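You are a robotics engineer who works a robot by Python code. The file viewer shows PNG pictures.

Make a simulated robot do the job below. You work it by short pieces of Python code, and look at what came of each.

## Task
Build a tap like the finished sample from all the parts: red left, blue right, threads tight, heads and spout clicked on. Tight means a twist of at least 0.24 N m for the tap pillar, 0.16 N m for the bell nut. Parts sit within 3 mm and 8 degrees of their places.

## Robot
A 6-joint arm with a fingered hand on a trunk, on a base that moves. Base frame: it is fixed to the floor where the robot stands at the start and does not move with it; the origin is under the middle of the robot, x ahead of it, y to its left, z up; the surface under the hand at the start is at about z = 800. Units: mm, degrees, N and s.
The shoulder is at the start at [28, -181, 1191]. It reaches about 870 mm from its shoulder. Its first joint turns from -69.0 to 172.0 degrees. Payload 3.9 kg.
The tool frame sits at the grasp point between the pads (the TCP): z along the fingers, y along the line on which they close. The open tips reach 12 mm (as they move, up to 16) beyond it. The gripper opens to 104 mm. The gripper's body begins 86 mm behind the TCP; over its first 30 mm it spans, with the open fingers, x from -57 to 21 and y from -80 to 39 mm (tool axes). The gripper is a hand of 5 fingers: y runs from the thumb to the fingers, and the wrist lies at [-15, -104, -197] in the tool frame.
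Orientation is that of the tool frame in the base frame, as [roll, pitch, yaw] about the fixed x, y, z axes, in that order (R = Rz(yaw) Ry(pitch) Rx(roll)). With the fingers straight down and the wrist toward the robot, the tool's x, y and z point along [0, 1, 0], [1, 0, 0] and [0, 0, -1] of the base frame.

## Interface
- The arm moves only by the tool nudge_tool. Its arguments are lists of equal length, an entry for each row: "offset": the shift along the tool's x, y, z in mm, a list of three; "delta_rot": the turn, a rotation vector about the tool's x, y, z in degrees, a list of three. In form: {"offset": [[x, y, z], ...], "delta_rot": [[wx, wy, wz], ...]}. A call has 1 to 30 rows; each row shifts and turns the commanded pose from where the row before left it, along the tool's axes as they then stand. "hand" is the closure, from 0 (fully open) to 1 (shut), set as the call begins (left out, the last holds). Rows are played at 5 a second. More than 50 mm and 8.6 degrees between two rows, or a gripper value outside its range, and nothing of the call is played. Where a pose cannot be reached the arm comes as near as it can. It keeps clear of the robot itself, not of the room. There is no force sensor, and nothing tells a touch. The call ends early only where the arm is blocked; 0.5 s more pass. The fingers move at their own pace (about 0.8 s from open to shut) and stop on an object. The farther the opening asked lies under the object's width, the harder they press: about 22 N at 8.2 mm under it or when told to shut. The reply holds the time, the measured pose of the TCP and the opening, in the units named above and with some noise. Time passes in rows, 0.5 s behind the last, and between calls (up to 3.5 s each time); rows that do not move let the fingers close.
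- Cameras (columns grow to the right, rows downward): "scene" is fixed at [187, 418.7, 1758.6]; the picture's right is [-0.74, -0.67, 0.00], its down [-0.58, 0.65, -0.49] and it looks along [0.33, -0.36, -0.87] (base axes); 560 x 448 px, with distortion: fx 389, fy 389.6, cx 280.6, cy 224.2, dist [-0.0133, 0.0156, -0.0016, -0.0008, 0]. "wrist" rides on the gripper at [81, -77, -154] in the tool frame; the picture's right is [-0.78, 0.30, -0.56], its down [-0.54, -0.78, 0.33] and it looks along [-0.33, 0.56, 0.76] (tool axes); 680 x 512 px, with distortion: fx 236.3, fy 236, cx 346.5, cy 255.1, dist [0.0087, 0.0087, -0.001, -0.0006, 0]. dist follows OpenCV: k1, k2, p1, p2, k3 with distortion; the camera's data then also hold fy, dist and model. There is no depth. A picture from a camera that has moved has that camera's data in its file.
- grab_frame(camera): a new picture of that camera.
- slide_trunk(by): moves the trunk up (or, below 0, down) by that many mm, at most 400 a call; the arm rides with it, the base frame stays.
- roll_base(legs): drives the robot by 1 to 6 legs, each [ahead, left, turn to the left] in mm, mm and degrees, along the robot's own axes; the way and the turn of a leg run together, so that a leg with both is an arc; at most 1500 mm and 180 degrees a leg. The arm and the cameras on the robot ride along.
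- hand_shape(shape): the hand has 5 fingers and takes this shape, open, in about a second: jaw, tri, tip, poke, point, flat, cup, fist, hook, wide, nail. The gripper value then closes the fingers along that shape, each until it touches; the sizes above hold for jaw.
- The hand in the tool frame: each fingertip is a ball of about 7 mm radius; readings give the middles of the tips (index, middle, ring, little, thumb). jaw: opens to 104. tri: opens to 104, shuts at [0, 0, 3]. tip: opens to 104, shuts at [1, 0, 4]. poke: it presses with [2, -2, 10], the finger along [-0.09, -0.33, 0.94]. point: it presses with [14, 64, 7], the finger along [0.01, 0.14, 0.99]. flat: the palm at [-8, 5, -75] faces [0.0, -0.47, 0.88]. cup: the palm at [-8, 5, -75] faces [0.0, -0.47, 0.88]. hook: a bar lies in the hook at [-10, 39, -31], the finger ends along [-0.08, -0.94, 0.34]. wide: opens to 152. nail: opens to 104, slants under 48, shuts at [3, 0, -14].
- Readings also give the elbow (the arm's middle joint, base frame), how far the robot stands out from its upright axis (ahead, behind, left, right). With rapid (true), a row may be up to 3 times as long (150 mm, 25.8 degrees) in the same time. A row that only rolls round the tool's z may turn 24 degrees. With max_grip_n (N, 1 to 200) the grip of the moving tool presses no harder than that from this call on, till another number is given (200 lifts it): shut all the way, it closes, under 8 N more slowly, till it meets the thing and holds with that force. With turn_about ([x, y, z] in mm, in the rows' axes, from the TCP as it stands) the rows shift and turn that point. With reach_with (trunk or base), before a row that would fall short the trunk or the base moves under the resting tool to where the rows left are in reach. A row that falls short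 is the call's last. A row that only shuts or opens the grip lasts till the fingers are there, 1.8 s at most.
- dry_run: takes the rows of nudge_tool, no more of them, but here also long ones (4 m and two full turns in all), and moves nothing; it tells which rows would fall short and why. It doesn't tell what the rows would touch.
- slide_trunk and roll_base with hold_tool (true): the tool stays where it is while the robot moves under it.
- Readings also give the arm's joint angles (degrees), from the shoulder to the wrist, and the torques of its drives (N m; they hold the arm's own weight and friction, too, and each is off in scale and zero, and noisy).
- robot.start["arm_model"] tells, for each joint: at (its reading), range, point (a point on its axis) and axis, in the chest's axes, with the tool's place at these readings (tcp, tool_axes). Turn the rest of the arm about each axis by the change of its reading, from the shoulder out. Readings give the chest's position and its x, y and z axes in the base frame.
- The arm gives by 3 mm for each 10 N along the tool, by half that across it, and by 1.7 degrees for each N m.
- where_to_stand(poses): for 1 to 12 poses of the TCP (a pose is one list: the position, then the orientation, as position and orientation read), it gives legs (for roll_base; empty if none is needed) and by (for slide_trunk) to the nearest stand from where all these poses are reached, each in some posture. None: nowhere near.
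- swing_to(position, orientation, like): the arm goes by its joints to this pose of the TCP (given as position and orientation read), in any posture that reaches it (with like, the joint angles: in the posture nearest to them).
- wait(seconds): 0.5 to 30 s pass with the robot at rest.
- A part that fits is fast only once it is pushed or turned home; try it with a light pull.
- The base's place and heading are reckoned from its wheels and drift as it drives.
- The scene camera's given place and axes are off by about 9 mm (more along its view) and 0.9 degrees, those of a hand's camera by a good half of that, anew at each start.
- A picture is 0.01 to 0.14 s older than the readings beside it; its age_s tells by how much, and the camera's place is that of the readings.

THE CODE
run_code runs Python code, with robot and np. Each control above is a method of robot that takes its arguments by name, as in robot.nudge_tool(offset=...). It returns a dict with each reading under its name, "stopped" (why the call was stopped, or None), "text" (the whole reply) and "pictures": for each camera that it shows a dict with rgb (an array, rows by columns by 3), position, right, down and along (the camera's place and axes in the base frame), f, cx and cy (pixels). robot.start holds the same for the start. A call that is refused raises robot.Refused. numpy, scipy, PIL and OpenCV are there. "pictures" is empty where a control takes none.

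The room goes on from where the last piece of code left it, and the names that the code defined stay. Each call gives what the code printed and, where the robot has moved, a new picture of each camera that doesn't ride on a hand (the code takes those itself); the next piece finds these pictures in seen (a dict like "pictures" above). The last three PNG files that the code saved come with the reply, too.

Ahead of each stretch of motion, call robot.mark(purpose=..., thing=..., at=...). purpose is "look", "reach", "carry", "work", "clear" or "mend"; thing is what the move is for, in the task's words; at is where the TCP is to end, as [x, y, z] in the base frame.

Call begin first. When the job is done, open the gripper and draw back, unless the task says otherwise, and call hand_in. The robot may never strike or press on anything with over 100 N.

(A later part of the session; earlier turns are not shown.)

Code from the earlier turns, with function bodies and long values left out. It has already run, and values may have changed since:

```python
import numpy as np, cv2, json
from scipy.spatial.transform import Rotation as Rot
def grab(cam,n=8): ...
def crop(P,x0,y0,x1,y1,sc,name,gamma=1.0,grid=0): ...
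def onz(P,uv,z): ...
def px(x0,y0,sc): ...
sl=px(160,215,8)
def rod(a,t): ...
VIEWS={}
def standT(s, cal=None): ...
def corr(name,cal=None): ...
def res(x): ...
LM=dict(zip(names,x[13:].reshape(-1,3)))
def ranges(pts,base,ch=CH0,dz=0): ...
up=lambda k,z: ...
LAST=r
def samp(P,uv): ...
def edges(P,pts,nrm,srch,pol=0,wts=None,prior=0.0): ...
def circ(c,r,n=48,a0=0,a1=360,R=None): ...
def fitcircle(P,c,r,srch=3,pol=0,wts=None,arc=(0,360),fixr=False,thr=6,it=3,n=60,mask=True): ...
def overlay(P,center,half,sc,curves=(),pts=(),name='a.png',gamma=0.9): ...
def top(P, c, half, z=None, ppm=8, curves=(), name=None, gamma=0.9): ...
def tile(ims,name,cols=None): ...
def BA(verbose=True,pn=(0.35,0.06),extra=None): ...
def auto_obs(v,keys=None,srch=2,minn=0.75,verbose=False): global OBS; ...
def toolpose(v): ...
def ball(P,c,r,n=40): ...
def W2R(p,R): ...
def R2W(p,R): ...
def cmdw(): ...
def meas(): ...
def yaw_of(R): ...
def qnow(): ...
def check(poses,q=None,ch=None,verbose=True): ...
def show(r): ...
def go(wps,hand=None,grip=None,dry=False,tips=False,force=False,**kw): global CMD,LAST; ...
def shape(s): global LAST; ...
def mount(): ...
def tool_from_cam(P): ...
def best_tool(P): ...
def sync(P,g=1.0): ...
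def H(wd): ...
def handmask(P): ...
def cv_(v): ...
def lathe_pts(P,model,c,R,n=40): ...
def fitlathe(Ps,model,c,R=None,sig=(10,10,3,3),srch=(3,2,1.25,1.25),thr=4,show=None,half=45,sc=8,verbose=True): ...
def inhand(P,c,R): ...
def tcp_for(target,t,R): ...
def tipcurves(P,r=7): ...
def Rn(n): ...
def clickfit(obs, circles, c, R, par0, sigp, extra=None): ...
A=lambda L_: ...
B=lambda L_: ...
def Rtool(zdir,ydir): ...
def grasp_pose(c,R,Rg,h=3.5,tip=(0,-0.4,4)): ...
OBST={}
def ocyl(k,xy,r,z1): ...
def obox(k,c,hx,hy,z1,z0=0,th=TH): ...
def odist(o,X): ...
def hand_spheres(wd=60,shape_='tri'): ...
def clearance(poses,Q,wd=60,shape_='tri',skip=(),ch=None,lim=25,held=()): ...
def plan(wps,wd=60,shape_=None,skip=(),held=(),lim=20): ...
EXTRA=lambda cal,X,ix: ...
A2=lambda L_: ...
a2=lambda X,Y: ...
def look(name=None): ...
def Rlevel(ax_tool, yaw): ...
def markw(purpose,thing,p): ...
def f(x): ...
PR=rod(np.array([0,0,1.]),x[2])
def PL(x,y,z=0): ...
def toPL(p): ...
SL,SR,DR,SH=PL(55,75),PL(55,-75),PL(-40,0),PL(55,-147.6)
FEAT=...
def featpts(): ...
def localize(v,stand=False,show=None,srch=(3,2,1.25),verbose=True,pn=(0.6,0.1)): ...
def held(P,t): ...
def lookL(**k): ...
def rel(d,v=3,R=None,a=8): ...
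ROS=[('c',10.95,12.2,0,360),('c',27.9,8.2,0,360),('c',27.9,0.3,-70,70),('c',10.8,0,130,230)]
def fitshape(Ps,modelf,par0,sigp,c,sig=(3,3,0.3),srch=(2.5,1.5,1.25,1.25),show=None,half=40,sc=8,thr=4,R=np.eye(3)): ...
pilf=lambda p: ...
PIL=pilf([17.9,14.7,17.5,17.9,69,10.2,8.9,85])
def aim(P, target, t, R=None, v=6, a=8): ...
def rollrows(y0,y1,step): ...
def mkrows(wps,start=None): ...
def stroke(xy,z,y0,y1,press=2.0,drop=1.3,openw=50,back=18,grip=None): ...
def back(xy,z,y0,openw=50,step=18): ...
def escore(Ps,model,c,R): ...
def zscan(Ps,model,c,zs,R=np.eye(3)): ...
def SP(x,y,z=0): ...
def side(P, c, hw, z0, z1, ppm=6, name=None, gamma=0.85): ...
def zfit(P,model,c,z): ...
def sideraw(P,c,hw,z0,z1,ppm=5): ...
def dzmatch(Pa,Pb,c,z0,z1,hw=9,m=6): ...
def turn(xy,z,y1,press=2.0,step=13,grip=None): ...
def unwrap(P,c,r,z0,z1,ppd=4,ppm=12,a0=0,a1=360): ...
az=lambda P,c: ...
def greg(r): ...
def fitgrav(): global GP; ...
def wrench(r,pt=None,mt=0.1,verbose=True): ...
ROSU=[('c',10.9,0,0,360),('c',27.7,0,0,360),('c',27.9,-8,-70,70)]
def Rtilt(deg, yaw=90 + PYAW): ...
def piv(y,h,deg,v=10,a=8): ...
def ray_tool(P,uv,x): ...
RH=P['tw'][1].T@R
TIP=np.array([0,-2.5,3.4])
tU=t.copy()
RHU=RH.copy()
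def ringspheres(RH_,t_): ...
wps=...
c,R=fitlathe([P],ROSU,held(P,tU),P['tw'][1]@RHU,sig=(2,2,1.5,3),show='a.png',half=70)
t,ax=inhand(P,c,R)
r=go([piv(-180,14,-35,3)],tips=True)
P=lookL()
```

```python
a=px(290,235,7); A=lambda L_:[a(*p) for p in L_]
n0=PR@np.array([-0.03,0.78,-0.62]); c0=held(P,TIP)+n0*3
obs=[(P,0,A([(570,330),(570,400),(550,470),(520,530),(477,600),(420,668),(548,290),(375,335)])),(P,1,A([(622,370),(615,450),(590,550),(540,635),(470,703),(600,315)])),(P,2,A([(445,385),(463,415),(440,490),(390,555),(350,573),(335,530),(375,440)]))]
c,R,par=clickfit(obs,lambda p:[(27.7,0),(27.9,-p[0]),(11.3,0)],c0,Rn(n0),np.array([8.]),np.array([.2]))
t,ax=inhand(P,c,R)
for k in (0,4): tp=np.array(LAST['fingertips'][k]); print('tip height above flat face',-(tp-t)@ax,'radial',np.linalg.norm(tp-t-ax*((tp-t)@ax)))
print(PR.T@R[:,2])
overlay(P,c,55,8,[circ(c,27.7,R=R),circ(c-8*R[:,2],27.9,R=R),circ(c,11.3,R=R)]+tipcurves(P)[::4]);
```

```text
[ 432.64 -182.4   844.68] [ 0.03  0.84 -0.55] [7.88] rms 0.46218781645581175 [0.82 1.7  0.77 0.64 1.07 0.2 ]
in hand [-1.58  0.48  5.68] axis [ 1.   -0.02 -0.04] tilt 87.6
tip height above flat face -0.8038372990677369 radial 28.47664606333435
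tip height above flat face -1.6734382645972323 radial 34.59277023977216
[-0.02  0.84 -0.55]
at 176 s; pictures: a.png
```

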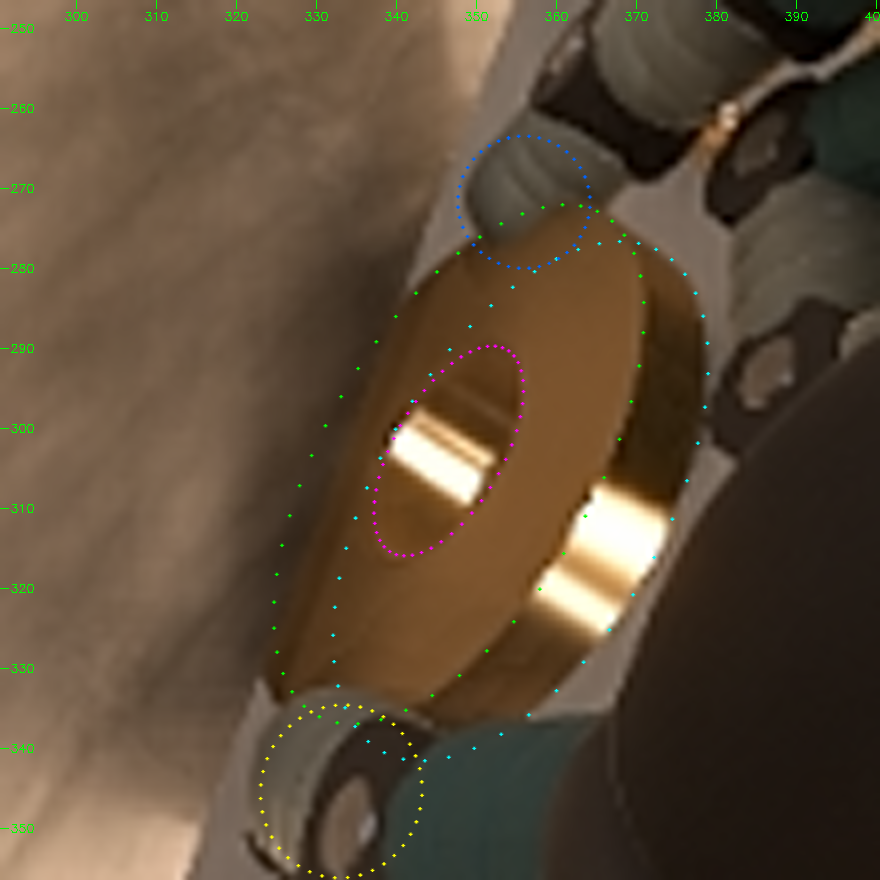

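```python
r=go([piv(-175,17.5,-35,3),piv(-168,19.5,-35,4),piv(-158,14,-33,4),piv(-150,10,-28,4)],tips=True); wrench(r)
P=lookL(); print('pivot',toPL(held(P,TIP))); crop(P,290,235,420,375,7,'a.png',0.8,20);
```

```text
t 178.3 pos [ 437.96 -147.08  845.4 ] yaw 86.2 dev [-3.07 -0.08  1.61] rdev [-0.19  0.1  -0.01] w 42.2 stop None
   q [1.8, 48.3, 0.0, 105.8, 14.3, -68.6, 10.4] tau [8.53, 11.85, 0.31, 4.52, -0.97, 0.52, 0.07]
   tips [[0.1, 26.3, 4.2], [-8.8, -1.9, -58.9], [-25.2, -4.8, -65.7], [-37.2, -6.0, -70.7], [1.1, -30.2, 3.0]]
   F [-0.4  0.9 -0.6] M [ 0.02  0.01 -0.  ] sd Mz 0.08 dtau [-0.23 -0.29  0.04  0.27 -0.07  0.04]
W58
loc W58 [ 0.38  0.5  -1.47 -0.08 -0.04  0.01]  rms 0.18 inl 100/121 ['bluedot', 'drain', 'shole', 'eF', 'eN']
pivot [   3.2  -151.2    11.47]
at 178 s; pictures: scene, a.png
```

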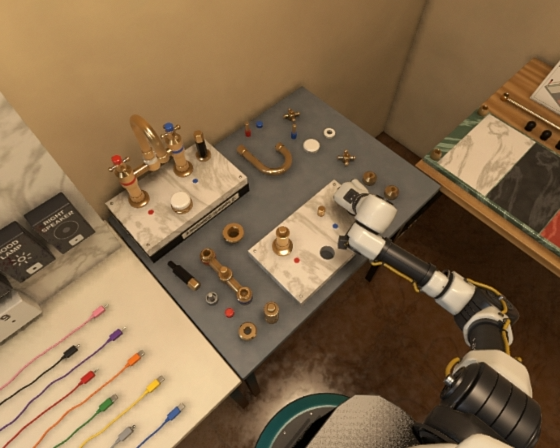

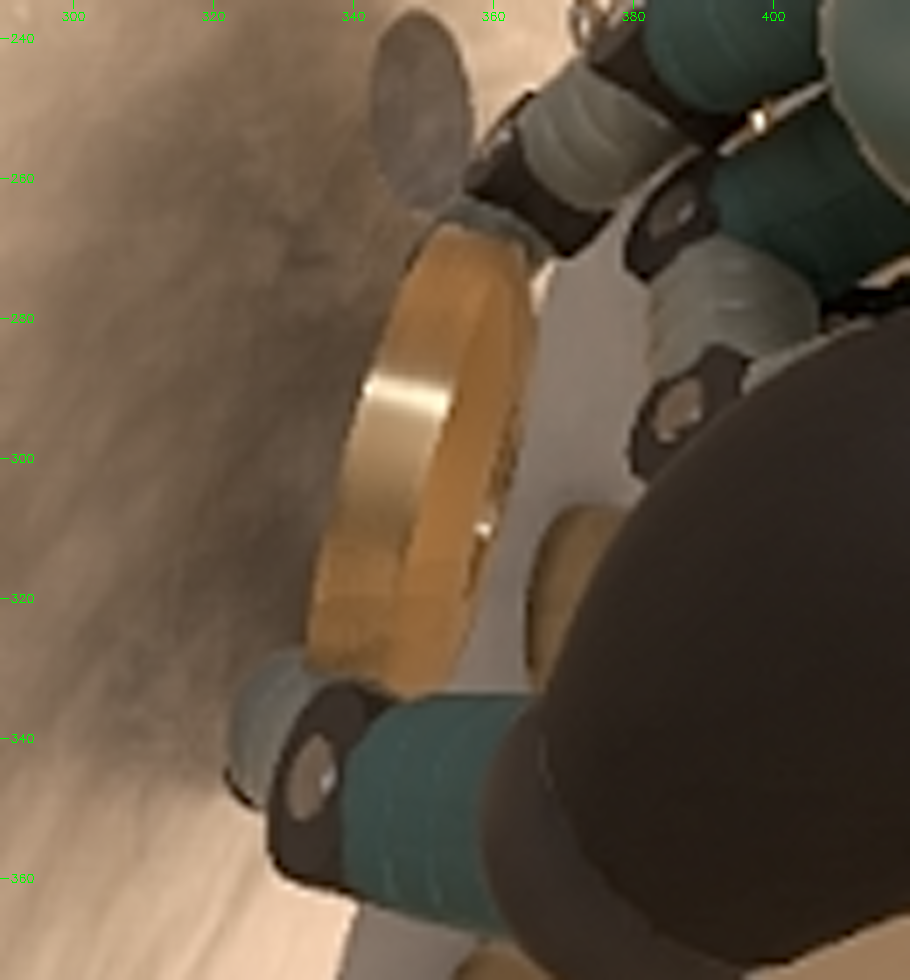

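```python
a=px(290,235,7); A=lambda L_:[a(*p) for p in L_]
n0=PR@np.array([0.0,-0.42,0.9]); c0=held(P,TIP)+n0*1
obs=[(P,0,A([(345,460),(365,380),(395,300),(430,240),(325,550),(310,630)])),(P,1,A([(452,390),(432,460),(412,540),(398,620),(478,300),(505,250)])),(P,2,A([(512,420),(497,470),(483,530),(470,590)]))]
def ext(c,R,p):
    return [((P['tw'][1].T@(c-P['tw'][0]))[1]+2)/0.7]
c,R,par=clickfit(obs,lambda p:[(27.9,0),(27.9,p[0]),(11.0,12.5)],c0,Rn(n0),np.array([8.]),np.array([.2]),extra=ext)
t,ax=inhand(P,c,R)
for k in (0,4): tp=np.array(LAST['fingertips'][k]); print('tip height above flat face',(tp-t)@ax,'radial',np.linalg.norm(tp-t-ax*((tp-t)@ax)))
print(PR.T@R[:,2],toPL(c),'lowest',toPL(c)[2]-28*np.hypot(R[0,2],R[1,2]))
overlay(P,c,55,8,[circ(c,27.9,R=R),circ(c+8*R[:,2],27.9,R=R),circ(c+12.5*R[:,2],11,R=R)]+tipcurves(P)[::4]);
```

```text
[ 433.96 -148.47  841.97] [ 0.   -0.41  0.91] [7.98] rms 0.14884824098243815 [0.64 1.04 0.61 0.61 0.51 0.12]
in hand [ 0.9  -2.16  3.24] axis [-0.79  0.03 -0.61] tilt 52.5
tip height above flat face 0.8062144232143428 radial 28.480960814370807
tip height above flat face -0.76710012808121 radial 28.02631386949978
[ 0.03 -0.41  0.91] [   3.54 -150.34   11.19] lowest -0.39374240661937776
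at 178 s; pictures: a.png
```

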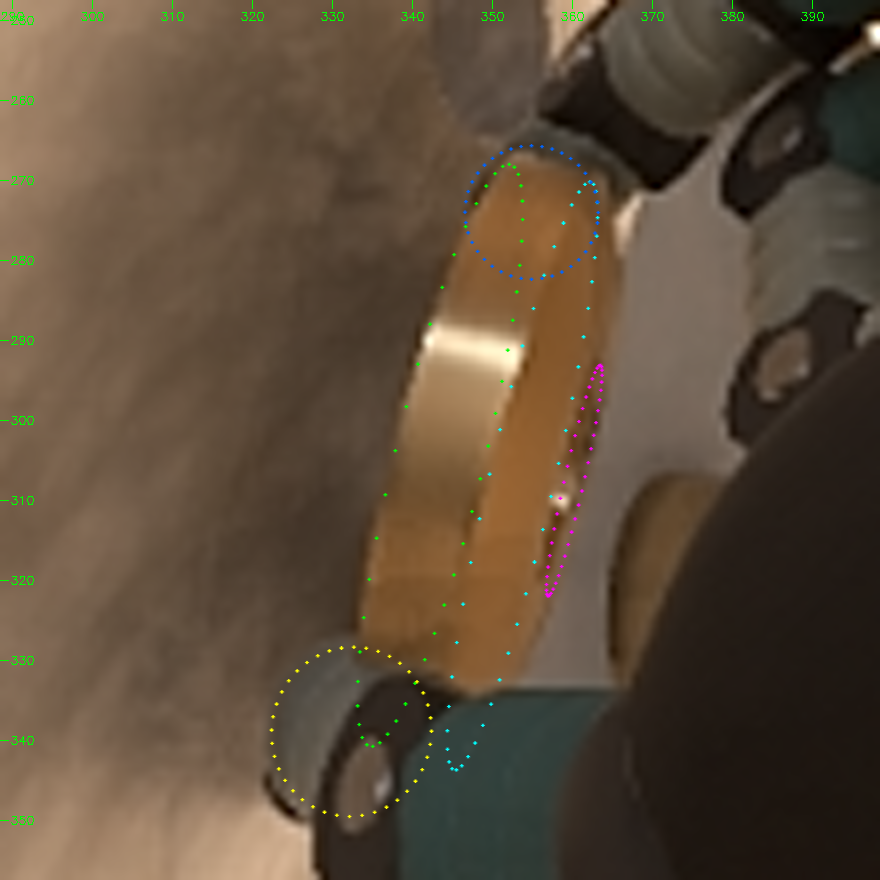

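```python
tH=t.copy(); RH=P['tw'][1].T@R; aH=ax.copy()
def Rlevel2(ax_tool,Rnear):
    a=Rnear@ax_tool; v=np.cross(a,[0,0,1.]); s=np.linalg.norm(v); return rod(v/s,np.arctan2(s,a[2]))@Rnear
def ringsph(RH_,t_): return [tuple(t_+RH_@np.array([24*np.cos(a),24*np.sin(a),4]))+(4,'HELD') for a in np.linspace(0,6.28,16)]
for yw in (86,100,112):
    Rp=Rlevel2(aH,Rtilt(-52,yw)); R1=Rlevel2(aH,Rtilt(-52,86))
    wps=[(tcp_for(PL(8,-140,16),tH,R1),R1,6,6),(tcp_for(PL(22,-120,34),tH,Rp),Rp,12),(tcp_for(SR+[0,0,38],tH,Rp),Rp,14),(tcp_for(SR+[0,0,8],tH,Rp),Rp)]
    print(yw); plan(wps,45,'tip',skip=('ros2',),held=ringsph(RH,tH),lim=30)
```

```text
86
model q min [  4.  13.  92. -36. -70. -11.] max [ 17.  43. 104.   6. -64.   6.] bad []
clear plate/tip -1@12, plate/HELD 2@0, studR/HELD 9@9, studR/tip 9@12, studR/fing 13@9, pilL/wrist 21@12, pilL/body 26@12, studR/body 27@4, studR/curl 29@6, rosL/cam 29@12
13 rows
100
model q min [  1.  19. 100. -24. -70. -19.] max [ 10.  43. 108.   6. -57.   6.] bad []
clear plate/tip -1@12, plate/HELD 2@0, studR/tip 6@9, studR/HELD 9@9, studR/fing 10@8, studR/body 27@4, studR/curl 29@6
13 rows
112
model q min [ -8.  27. 101. -24. -70. -24.] max [  5.  45. 111.   6. -48.   6.] bad []
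clear plate/tip -1@13, plate/HELD 2@0, studR/tip 2@10, studR/HELD 9@10, studR/fing 10@9, studR/body 27@4, studR/curl 29@6
14 rows
at 178 s; pictures: none, as the robot has not moved
```

```python
R1=Rlevel2(aH,Rtilt(-52,88))
markw('carry','base ring for the right pillar',SR+[0,0,12])
r=go([(tcp_for(PL(10,-140,16),tH,R1),R1,6,6)],tips=True); wrench(r)
P=lookL(); crop(P,290,235,420,375,7,'a.png',0.8,20);
```

```text
t 180.2 pos [ 440.39 -136.49  851.6 ] yaw 86.3 dev [-2.86  0.15  2.08] rdev [0.   0.25 0.01] w 42.2 stop None
   q [3.8, 29.3, 0.0, 102.6, -22.3, -65.4, -2.8] tau [9.14, 9.18, 0.33, 6.31, -1.4, 0.58, 0.0]
   tips [[0.1, 26.3, 4.2], [-9.3, -3.1, -59.0], [-25.2, -4.8, -65.7], [-37.2, -6.0, -70.7], [1.1, -30.2, 3.0]]
   F [-0.8  0.2  1.1] M [ 0.03 -0.01  0.09] sd Mz 0.14 dtau [ 0.12  0.58  0.4  -0.14  0.01 -0.05]
W59
loc W59 [-0.26 -0.58 -0.89 -0.14 -0.07 -0.06]  rms 0.30 inl 102/117 ['bluedot', 'shole', 'eF', 'eR', 'eN', 'sFR']
at 180 s; pictures: scene, a.png
```

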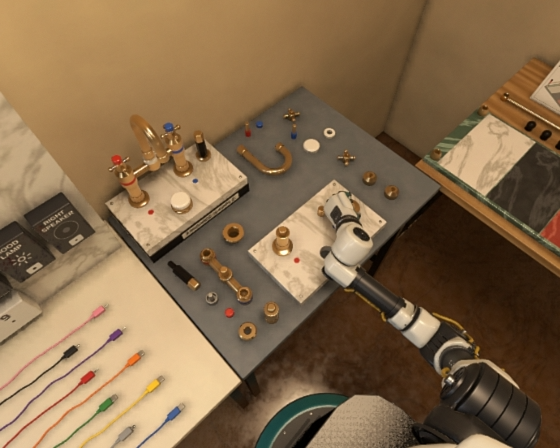

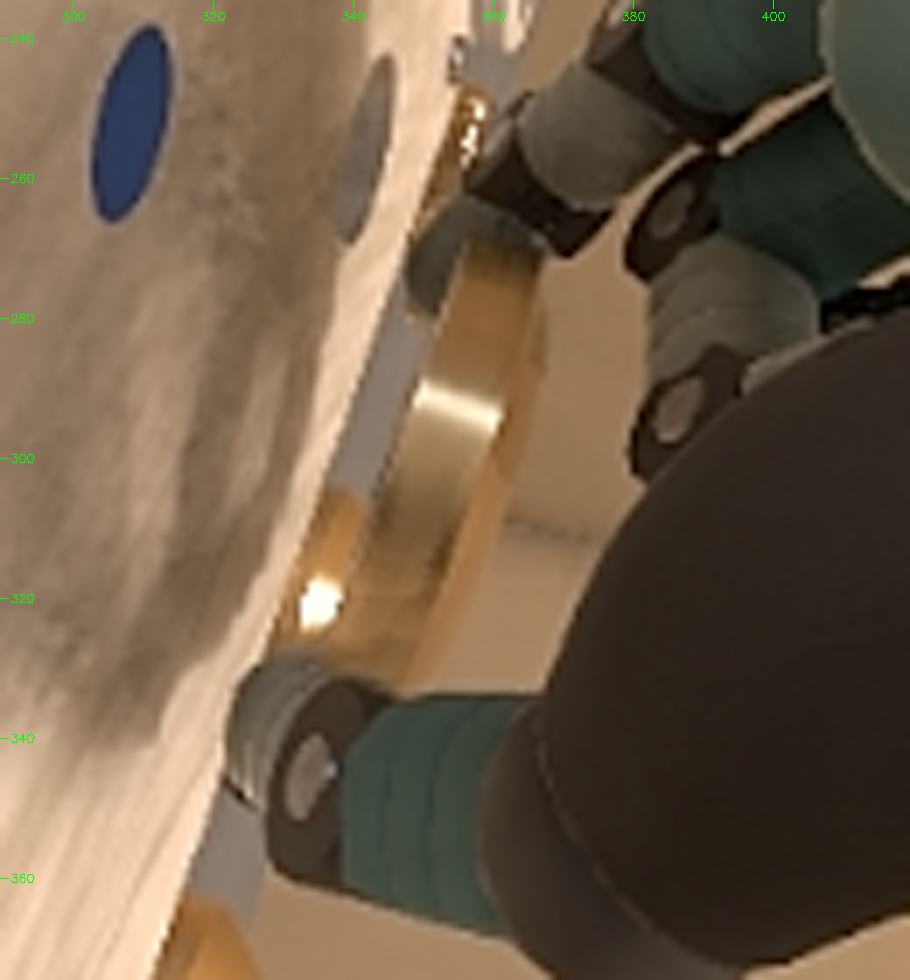

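```python
obs=[(P,0,A([(465,250),(440,320),(415,390),(390,460),(362,530),(318,640)])),(P,1,A([(541,265),(523,340),(503,410),(478,480),(452,550),(425,620),(398,680)]))]
c,R,par=clickfit(obs,lambda p:[(27.9,0),(27.9,p[0]),(11.0,12.5)],held(P,tH),Rn([0,-0.15,1]),np.array([8.]),np.array([.15]),extra=lambda c,R,p:list((P['tw'][1].T@(c-P['tw'][0])-tH)/[1.5,0.7,1.5]))
t,ax=inhand(P,c,R)
for k in (0,4): tp=np.array(LAST['fingertips'][k]); print('tip height above flat face',(tp-t)@ax,'radial',np.linalg.norm(tp-t-ax*((tp-t)@ax)))
print(PR.T@R[:,2],toPL(c))
S3=grab('scene',8); S3['stand']=-1; VIEWS['S3']=S3; S=cv_('S3')
cv=[circ(c,27.9,R=R),circ(c+8*R[:,2],27.9,R=R),circ(c+12.5*R[:,2],11,R=R)]
tile([overlay(P,c,50,7,cv+tipcurves(P)[::4],name=None),overlay(S,c,25,14,cv,name=None)],'a.png')
```

```text
[ 436.98 -137.77  847.47] [-0.05 -0.19  0.98] [8.1] rms 0.17800200307826544 [0.55 1.   0.18 0.29 0.34 0.15]
in hand [ 1.71 -2.05  2.74] axis [-0.9  -0.03 -0.44] tilt 63.8
tip height above flat face 0.07498396235251892 radial 28.431590143921305
tip height above flat face 1.1502637300418583 radial 28.13592087042576
[-0.04 -0.2   0.98] [   5.85 -139.46   16.69]
at 180 s; pictures: a.png
```

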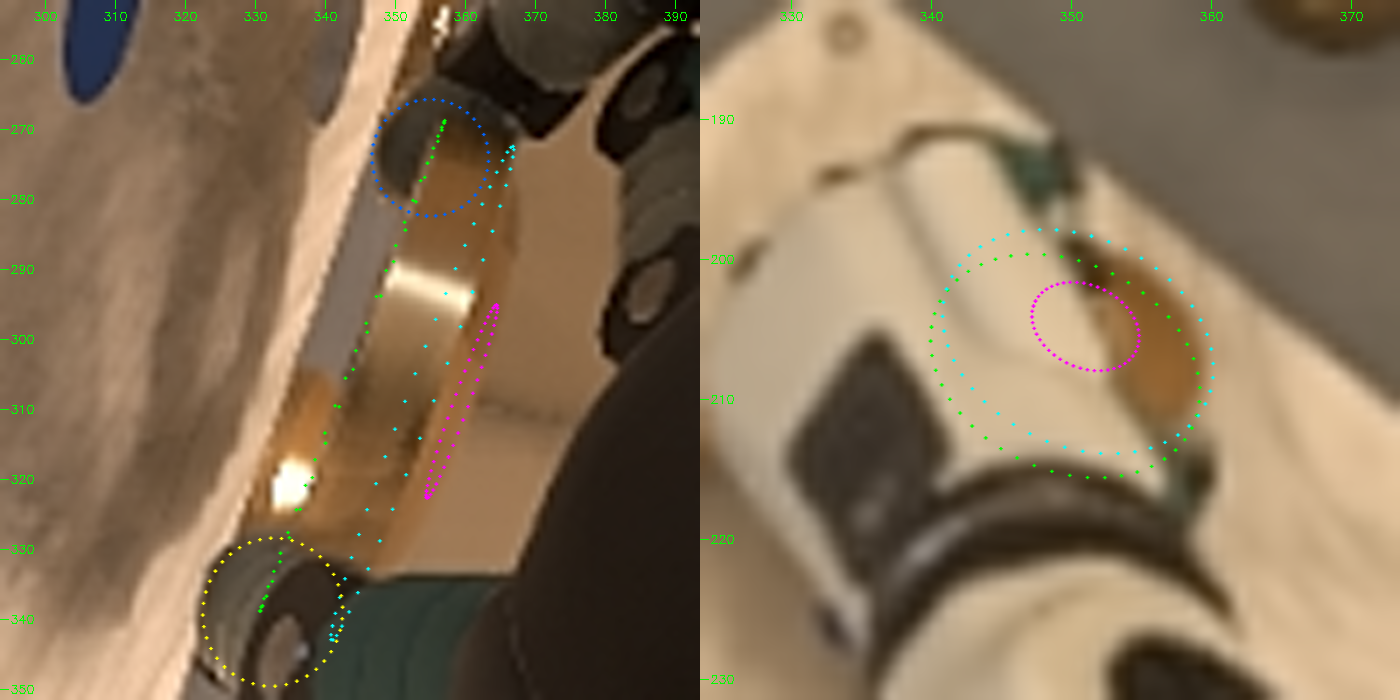

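```python
tH=t.copy(); RH=P['tw'][1].T@R; aH=ax.copy()
Rp=rod(PR[:,1],np.radians(0))@Rlevel2(Rot.from_rotvec(np.radians([0,-4,0])).as_matrix()@aH,Rtilt(-60,90)); print(Rp@aH,Rp[:,2])
wps=[(tcp_for(PL(16,-128,32),tH,Rp),Rp,9,4),(tcp_for(PL(40,-98,41),tH,Rp),Rp,14),(tcp_for(SR+[0,0,38],tH,Rp),Rp,10)]
plan(wps+[(tcp_for(SR+[0,0,19],tH,Rp),Rp)],45,'tip',skip=('ros2',),held=ringsph(RH,tH),lim=25)
```

```text
[-0.   -0.07  1.  ] [-0.01 -0.86 -0.5 ]
model q min [  5.  12.  93. -40. -65. -17.] max [ 16.  28. 101. -25. -62.  -5.] bad []
clear plate/cam 3@9, plate/tip 9@9, studR/tip 9@9, studR/HELD 10@9, studR/fing 11@4, plate/HELD 17@0, plate/fing 17@9, pilL/body 21@8, pilL/wrist 21@9
10 rows
at 180 s; pictures: none, as the robot has not moved
```

```python
r=go(wps,tips=True); wrench(r)
P=lookL(); S4=grab('scene',8); S4['stand']=-1; VIEWS['S4']=S4; S=cv_('S4')
c=held(P,tH); R=P['tw'][1]@RH; print(c-SR)
cv=[circ(c,27.9,R=R),circ(c+8*R[:,2],27.9,R=R),circ(c+12.5*R[:,2],11,R=R),circ(SR+[0,0,27.5],9),circ(SR,10.25)]
tile([overlay(P,c,50,7,cv,name=None),overlay(S,c,25,14,cv,name=None)],'a.png'); crop(P,290,235,420,375,7,'b.png',0.8,20);
```

```text
t 182.5 pos [490.75 -75.12 872.3 ] yaw 93.0 dev [-1.65  0.07  0.72] rdev [-0.01  0.3   0.02] w 42.2 stop None
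   q [15.2, 12.5, 0.0, 96.2, -38.4, -65.1, -17.2] tau [11.26, 5.78, 0.26, 7.06, -1.32, 0.79, 0.0]
   tips [[0.1, 26.3, 4.2], [-9.3, -3.1, -59.0], [-25.2, -4.8, -65.7], [-37.2, -6.0, -70.7], [1.1, -30.2, 3.0]]
   F [-0.9 -0.7  0.9] M [ 0.08 -0.09  0.26] sd Mz 0.15 dtau [-0.39  1.15  0.55 -0.11  0.11 -0.05]
W60
loc W60 [ 0.73  0.17 -0.89 -0.11  0.   -0.02]  rms 0.27 inl 115/133 ['bluedot', 'drain', 'shole', 'eF', 'eR']
[-3.13 -0.9  38.49]
at 183 s; pictures: scene, a.png, b.png
```

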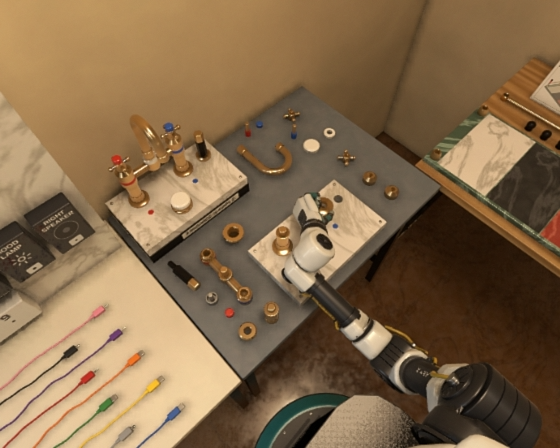

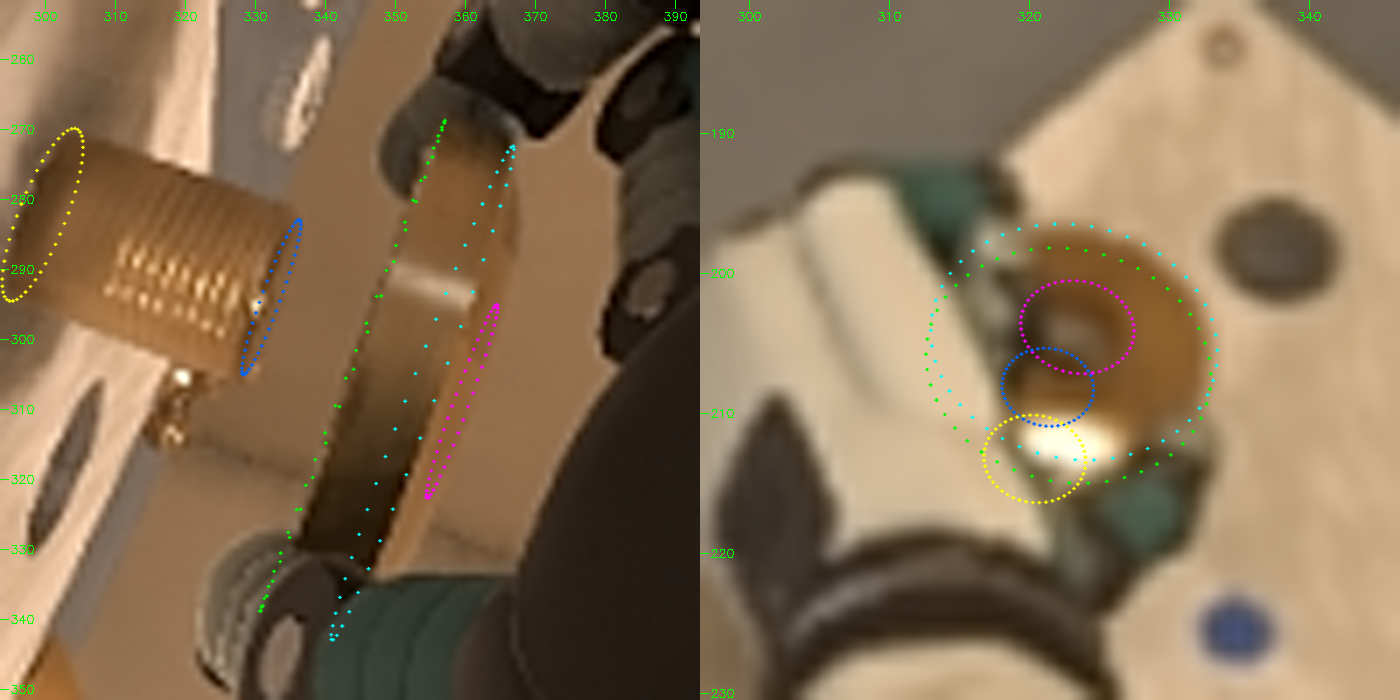

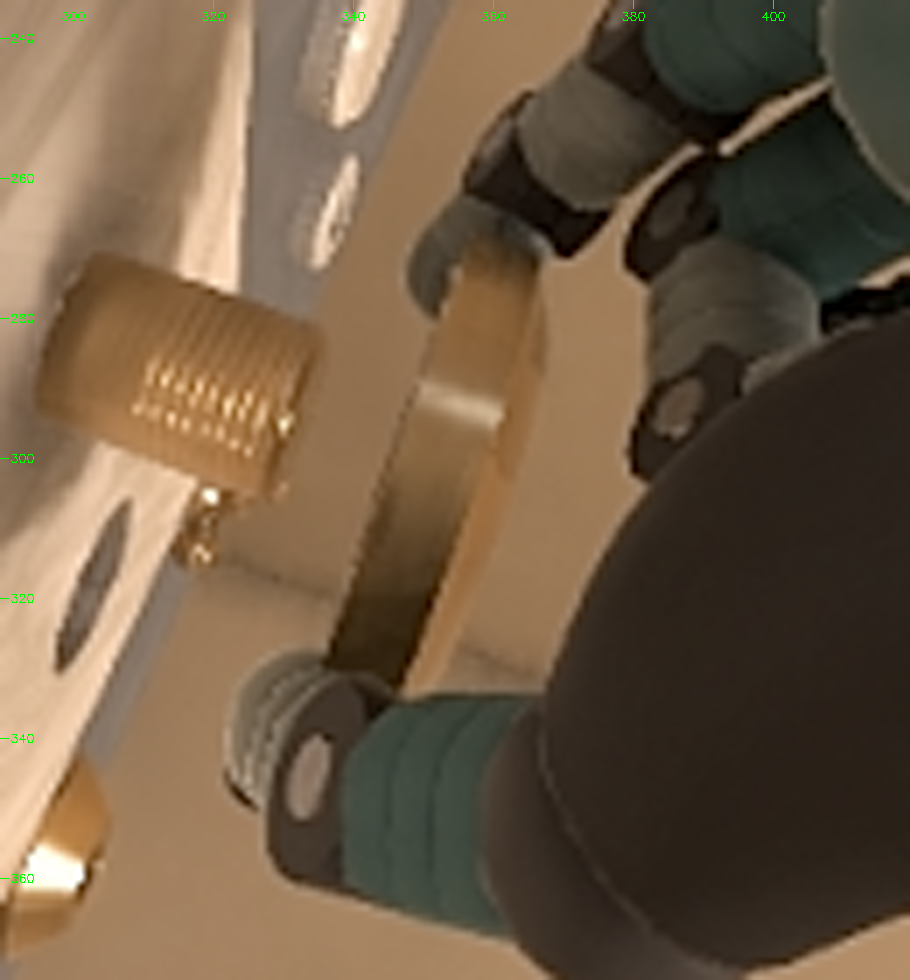

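```python
for k in ('bluedot','shole','drain','reddot'):
    f=fitcircle(S,FEAT[k][1],FEAT[k][2],srch=1.5,mask=False); print(k,f['c']-FEAT[k][1],f['n'])
def smask(S,keep):
    m=np.ones((512,680),np.uint8); cv2.fillPoly(m,[np.round(np.array(keep)).astype(np.int32)],0); S['mask']=m; return S
smask(S,[(320,195),(336,195),(336,210),(328,212),(322,209),(320,203)])
Pw=dict(P); Pw['mask']=P['mask']
c2,R2=fitlathe([S],[('c',10.95,12.5,0,360),('c',27.9,8.0,70,290)],c,R,sig=(3,3,0.05,0.05),srch=(1.5,1.25,1.25),thr=3,show='a.png',half=20,sc=20); print(c2-SR, c2-c)
```

```text
bluedot [-0.02 -0.27  0.  ] 1.0
shole [-0.16  0.33  0.  ] 1.0
drain [2.01 0.24 0.  ] 0.3333333333333333
reddot [1.54 0.37 0.  ] 0.36666666666666664
fit c [487.7  -76.15 869.27] tilt [-0. -0.] sd [0.37 0.35 0.05 0.05 0.05] rms 0.12 inl 30/30
[-2.58  0.54 38.48] [ 0.55  1.44 -0.  ]
at 183 s; pictures: a.png
```

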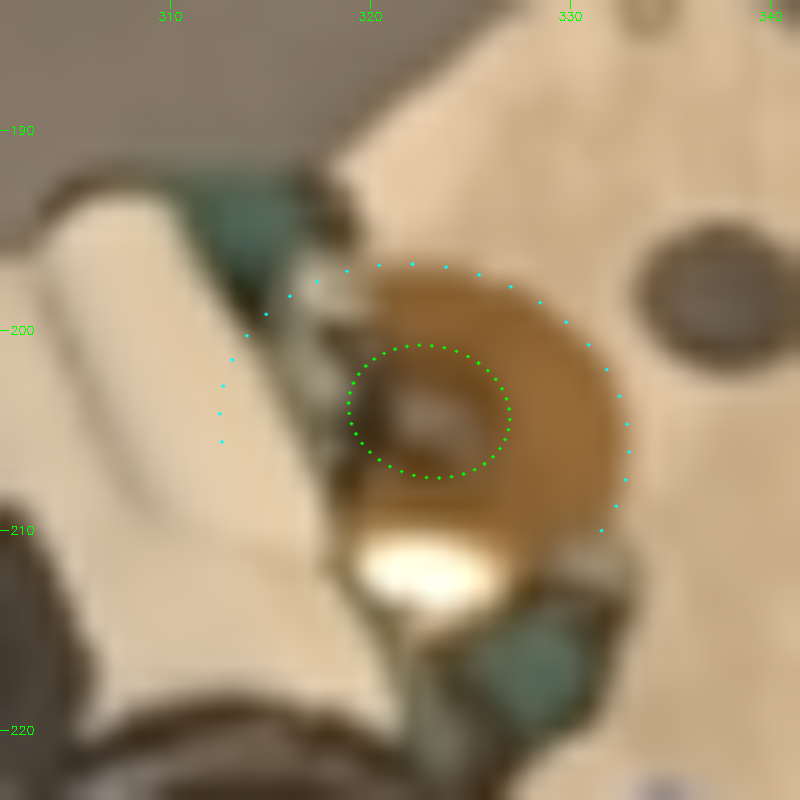

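```python
tH=P['tw'][1].T@(0.7*c2+0.3*c-P['tw'][0])
r=go([aim(P,SR+[0,0,34],tH,v=4),aim(P,SR+[0,0,30],tH,v=4)]); wrench(r)
P=lookL(); c=held(P,tH); R=P['tw'][1]@RH; print(c-SR)
def sview():
    n='S%d'%(max([int(k[1:]) for k in VIEWS if k[0]=='S'])+1); S_=grab('scene',10); S_['stand']=-1; VIEWS[n]=S_; return cv_(n)
S=smask(sview(),[(320,195),(336,195),(336,210),(328,213),(322,210),(320,203)])
c2,R2=fitlathe([S],[('c',10.95,12.5,0,360),('c',27.9,8.0,70,290)],c,R,sig=(3,3,0.05,0.05),srch=(1.5,1.25,1.25),thr=3); print(c2-SR)
cv=[circ(c,27.9,R=R),circ(c,11,R=R),circ(SR+[0,0,27.5],9),circ(SR,10.25)]
overlay(P,c,50,9,cv);
```

```text
t 183.5 pos [494.05 -75.03 863.  ] yaw 92.8 dev [-1.09  0.27 -0.1 ] rdev [-0.01  0.2  -0.01] w 42.2 stop None
   q [15.3, 12.3, 0.0, 94.4, -39.2, -63.7, -15.9] tau [11.33, 4.67, 0.29, 6.94, -1.47, 0.78, -0.01]
   F [-0.8  0.3  0.9] M [-0.04 -0.05  0.12] sd Mz 0.15 dtau [-0.4   0.05  0.37 -0.25  0.12 -0.06]
W61
loc W61 [ 0.15  0.27 -0.3  -0.22 -0.02 -0.07]  rms 0.24 inl 118/135 ['reddot', 'bluedot', 'shole', 'eF', 'eR', 'sFR']
[ 0.76  0.15 30.01]
fit c [491.52 -76.66 860.8 ] tilt [-0.  0.] sd [0.36 0.39 0.05 0.05 0.05] rms 0.11 inl 28/28
[ 1.24  0.03 30.01]
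at 183 s; pictures: scene, a.png
```

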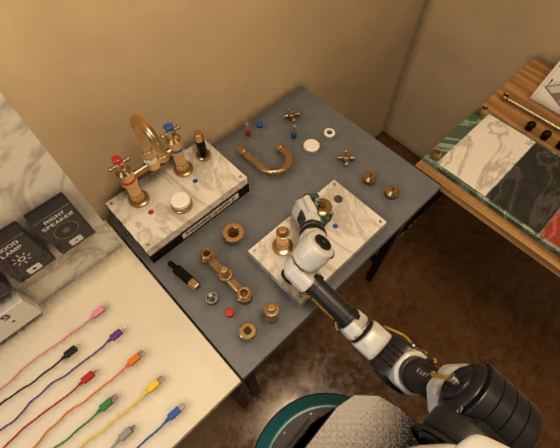

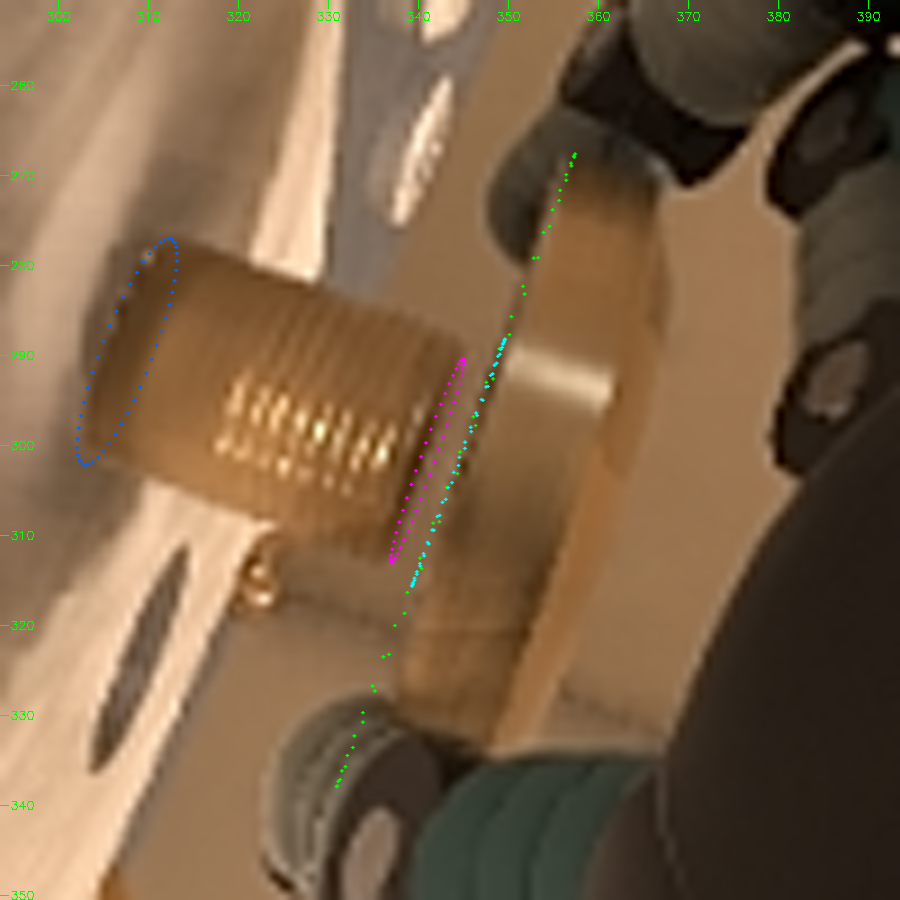

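```python
r=go([rel([-0.9,0,-1.5],2),rel([-0.9,0,-8],2.2)],tips=True); wrench(r)
P=lookL(); print(held(P,tH)-SR); crop(P,290,235,420,375,7,'a.png',0.8,20);
```

```text
t 184.5 pos [492.05 -75.12 854.3 ] yaw 92.8 dev [-2.19  0.17 -0.8 ] rdev [-0.01  0.2  -0.01] w 42.2 stop None
   q [14.7, 12.2, 0.0, 93.4, -39.8, -62.5, -14.7] tau [11.2, 5.01, 0.29, 6.5, -1.51, 0.73, -0.01]
   tips [[1.1, 25.6, 4.2], [-9.3, -3.1, -59.0], [-25.2, -4.8, -65.7], [-37.2, -6.0, -70.7], [0.4, -29.8, 2.6]]
   F [ 0.2 -1.5  0.1] M [-0.07 -0.04  0.02] sd Mz 0.15 dtau [-0.43  0.39 -0.11 -0.29  0.08 -0.06]
W62
loc W62 [ 0.4   0.86 -0.38 -0.01 -0.01  0.04]  rms 0.23 inl 108/115 ['bluedot', 'shole', 'eF', 'eR']
[-0.42 -0.92 21.32]
at 185 s; pictures: scene, a.png
```

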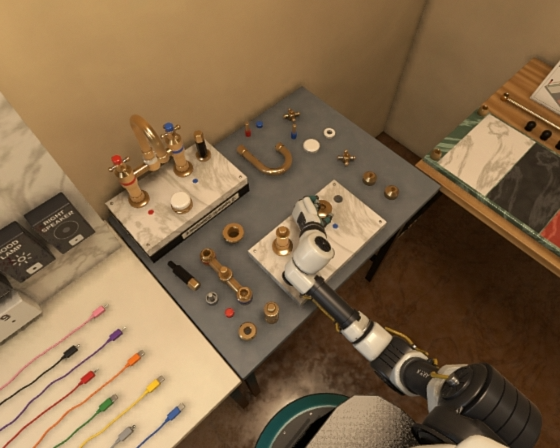

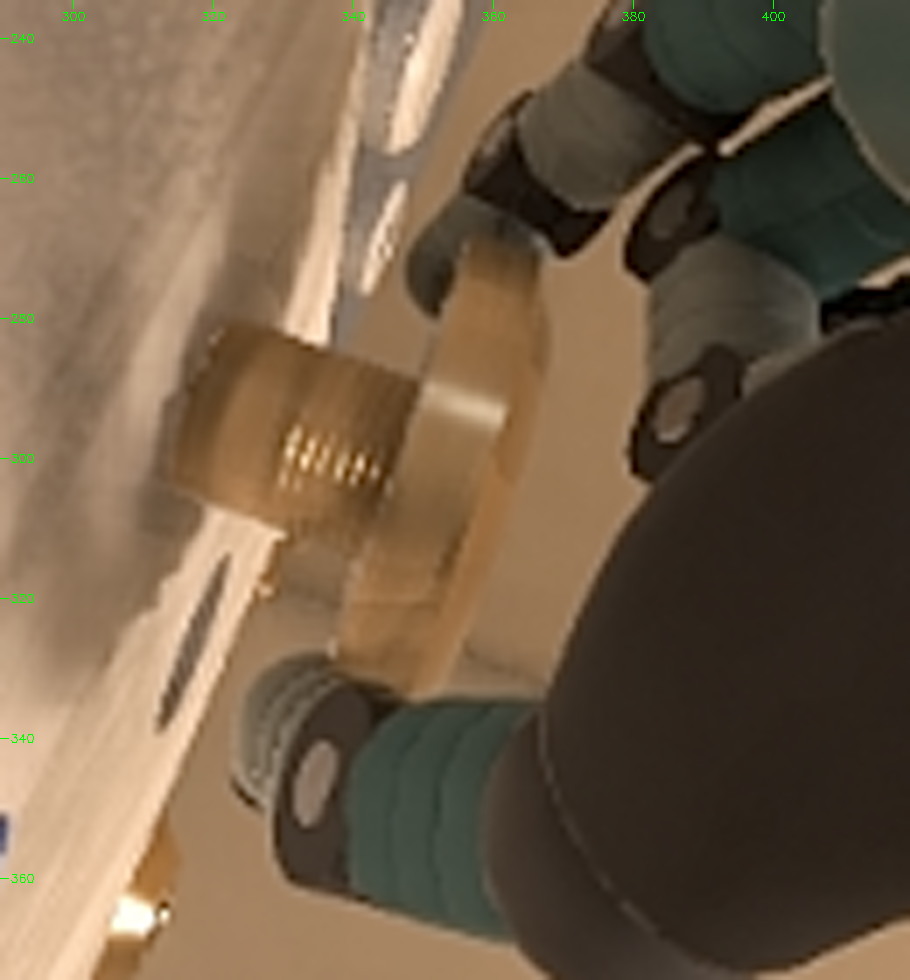

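```python
Rc=cmdw()[1]; Rb=Rc@Rot.from_rotvec(np.radians([0,5,0])).as_matrix()
r=go([aim(P,SR+[0,0.5,12],tH,R=Rb,v=3)],tips=True); wrench(r)
markw('clear','base ring for the right pillar',SR+[-10,20,80])
p0=cmdw()[0]
wps=[(None,1),(p0+[0,0,18],Rb,9),(p0+[-5,0,50],Rtilt(-35,92),20),(p0+[-10,5,75],Rtilt(-10,95),20)]
plan(wps,70,'tip',skip=('ros2',))
r=go(wps,hand=H(70),grip=200)
P=lookL(); c,R=fitlathe([P],ROS[1:3],SR,sig=(2,2,2,0.01),show='a.png',half=50); print(c-SR)
```

```text
t 185.6 pos [493.95 -74.83 846.1 ] yaw 92.3 dev [-0.71 -0.71  0.29] rdev [-0.3   0.19 -0.03] w 41.5 stop None
   q [15.1, 13.2, 0.0, 94.1, -34.2, -64.4, -14.6] tau [12.23, 5.67, 0.26, 6.75, -1.17, 0.77, 0.04]
   tips [[-0.4, 26.1, 3.7], [-10.0, -2.0, -58.5], [-25.2, -4.8, -65.7], [-37.2, -6.0, -70.7], [1.1, -31.0, 2.3]]
   F [ 0.6 -0.8  0.2] M [0.07 0.   0.06] sd Mz 0.14 dtau [ 0.53  0.8   0.18  0.05  0.09 -0.01]
model q min [ 15.  14.  93. -34. -84. -17.] max [ 19.  49. 109.  40. -64.   5.] bad []
clear plate/tip 2@0, plate/cam 11@0, plate/fing 11@0, plate/thumb 16@0, studR/curl 20@0, studR/tip 20@1
10 rows
t 189.0 pos [485.17 -70.5  919.8 ] yaw 94.9 dev [ 0.5  -1.39 -1.01] rdev [-0.02  0.2  -0.09] w 68.3 stop None
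   q [17.9, 49.4, 0.0, 109.1, 39.9, -80.7, 5.7] tau [10.07, 11.85, 0.31, 3.86, -1.0, 0.76, 0.0]
W63
loc W63 [-0.39  0.43 -0.94 -0.09 -0.02  0.  ]  rms 0.15 inl 218/219 ['reddot', 'bluedot', 'drain', 'shole', 'smp_blue', 'eF', 'eR', 'eN', 'eL']
fit c [489.82 -75.85 831.29] tilt [-0. -0.] sd [0.25 0.29 0.63 0.01 0.01] rms 0.12 inl 38/38
[-0.47  0.84  0.5 ]
at 189 s; pictures: scene, a.png
```

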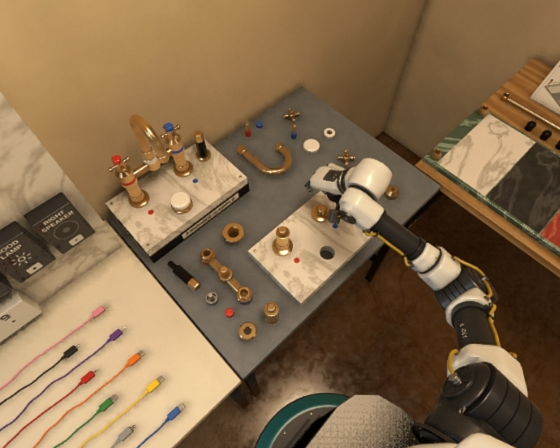

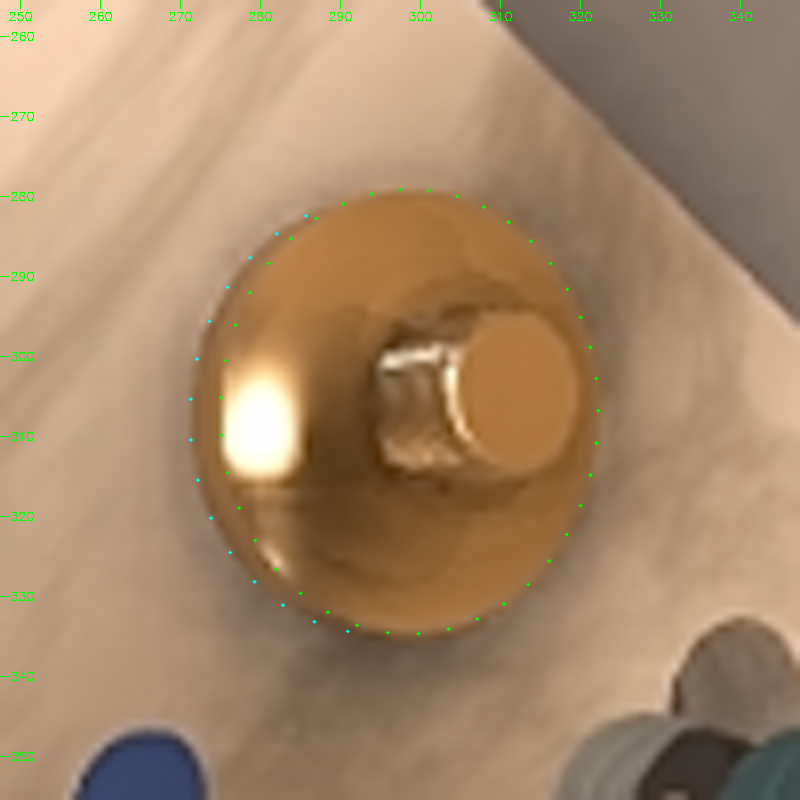

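```python
del OBST['ros2']; ocyl('rosR',SR,28,843.5); ZT=801.0
S=cv_('S0'); C={v:cv_(v) for v in ('W2','W3','W11','W12','W16','W24','W30','W19')}
c,R=fitlathe([S],PIL,np.r_[onz(S,sl(890,740),ZT+85)[:2],ZT],sig=(3,3,0.01,0.01),srch=(1.5,1.25)); cP2=c.copy()
ims=[]
for k,v in (('holder','W2'),('holder','W30'),('strainer','W2'),('strainer','W12'),('flange','W3'),('flange','W0'),('redcap','W2'),('brB','W12'),('brC','W12'),('brR','W12')):
    ims.append(side(C.get(v) or cv_(v),np.r_[LM[k][:2],ZT],35,-30,75,4))
tile(ims,'a.png',5); crop(VIEWS['W30'],0,0,680,512,2,'b.png',0.9,40);
```

```text
fit c [395.31 226.3  801.  ] tilt [-0.  0.] sd [0.2  0.2  0.01 0.01 0.01] rms 0.29 inl 77/91
at 189 s; pictures: a.png, b.png
```

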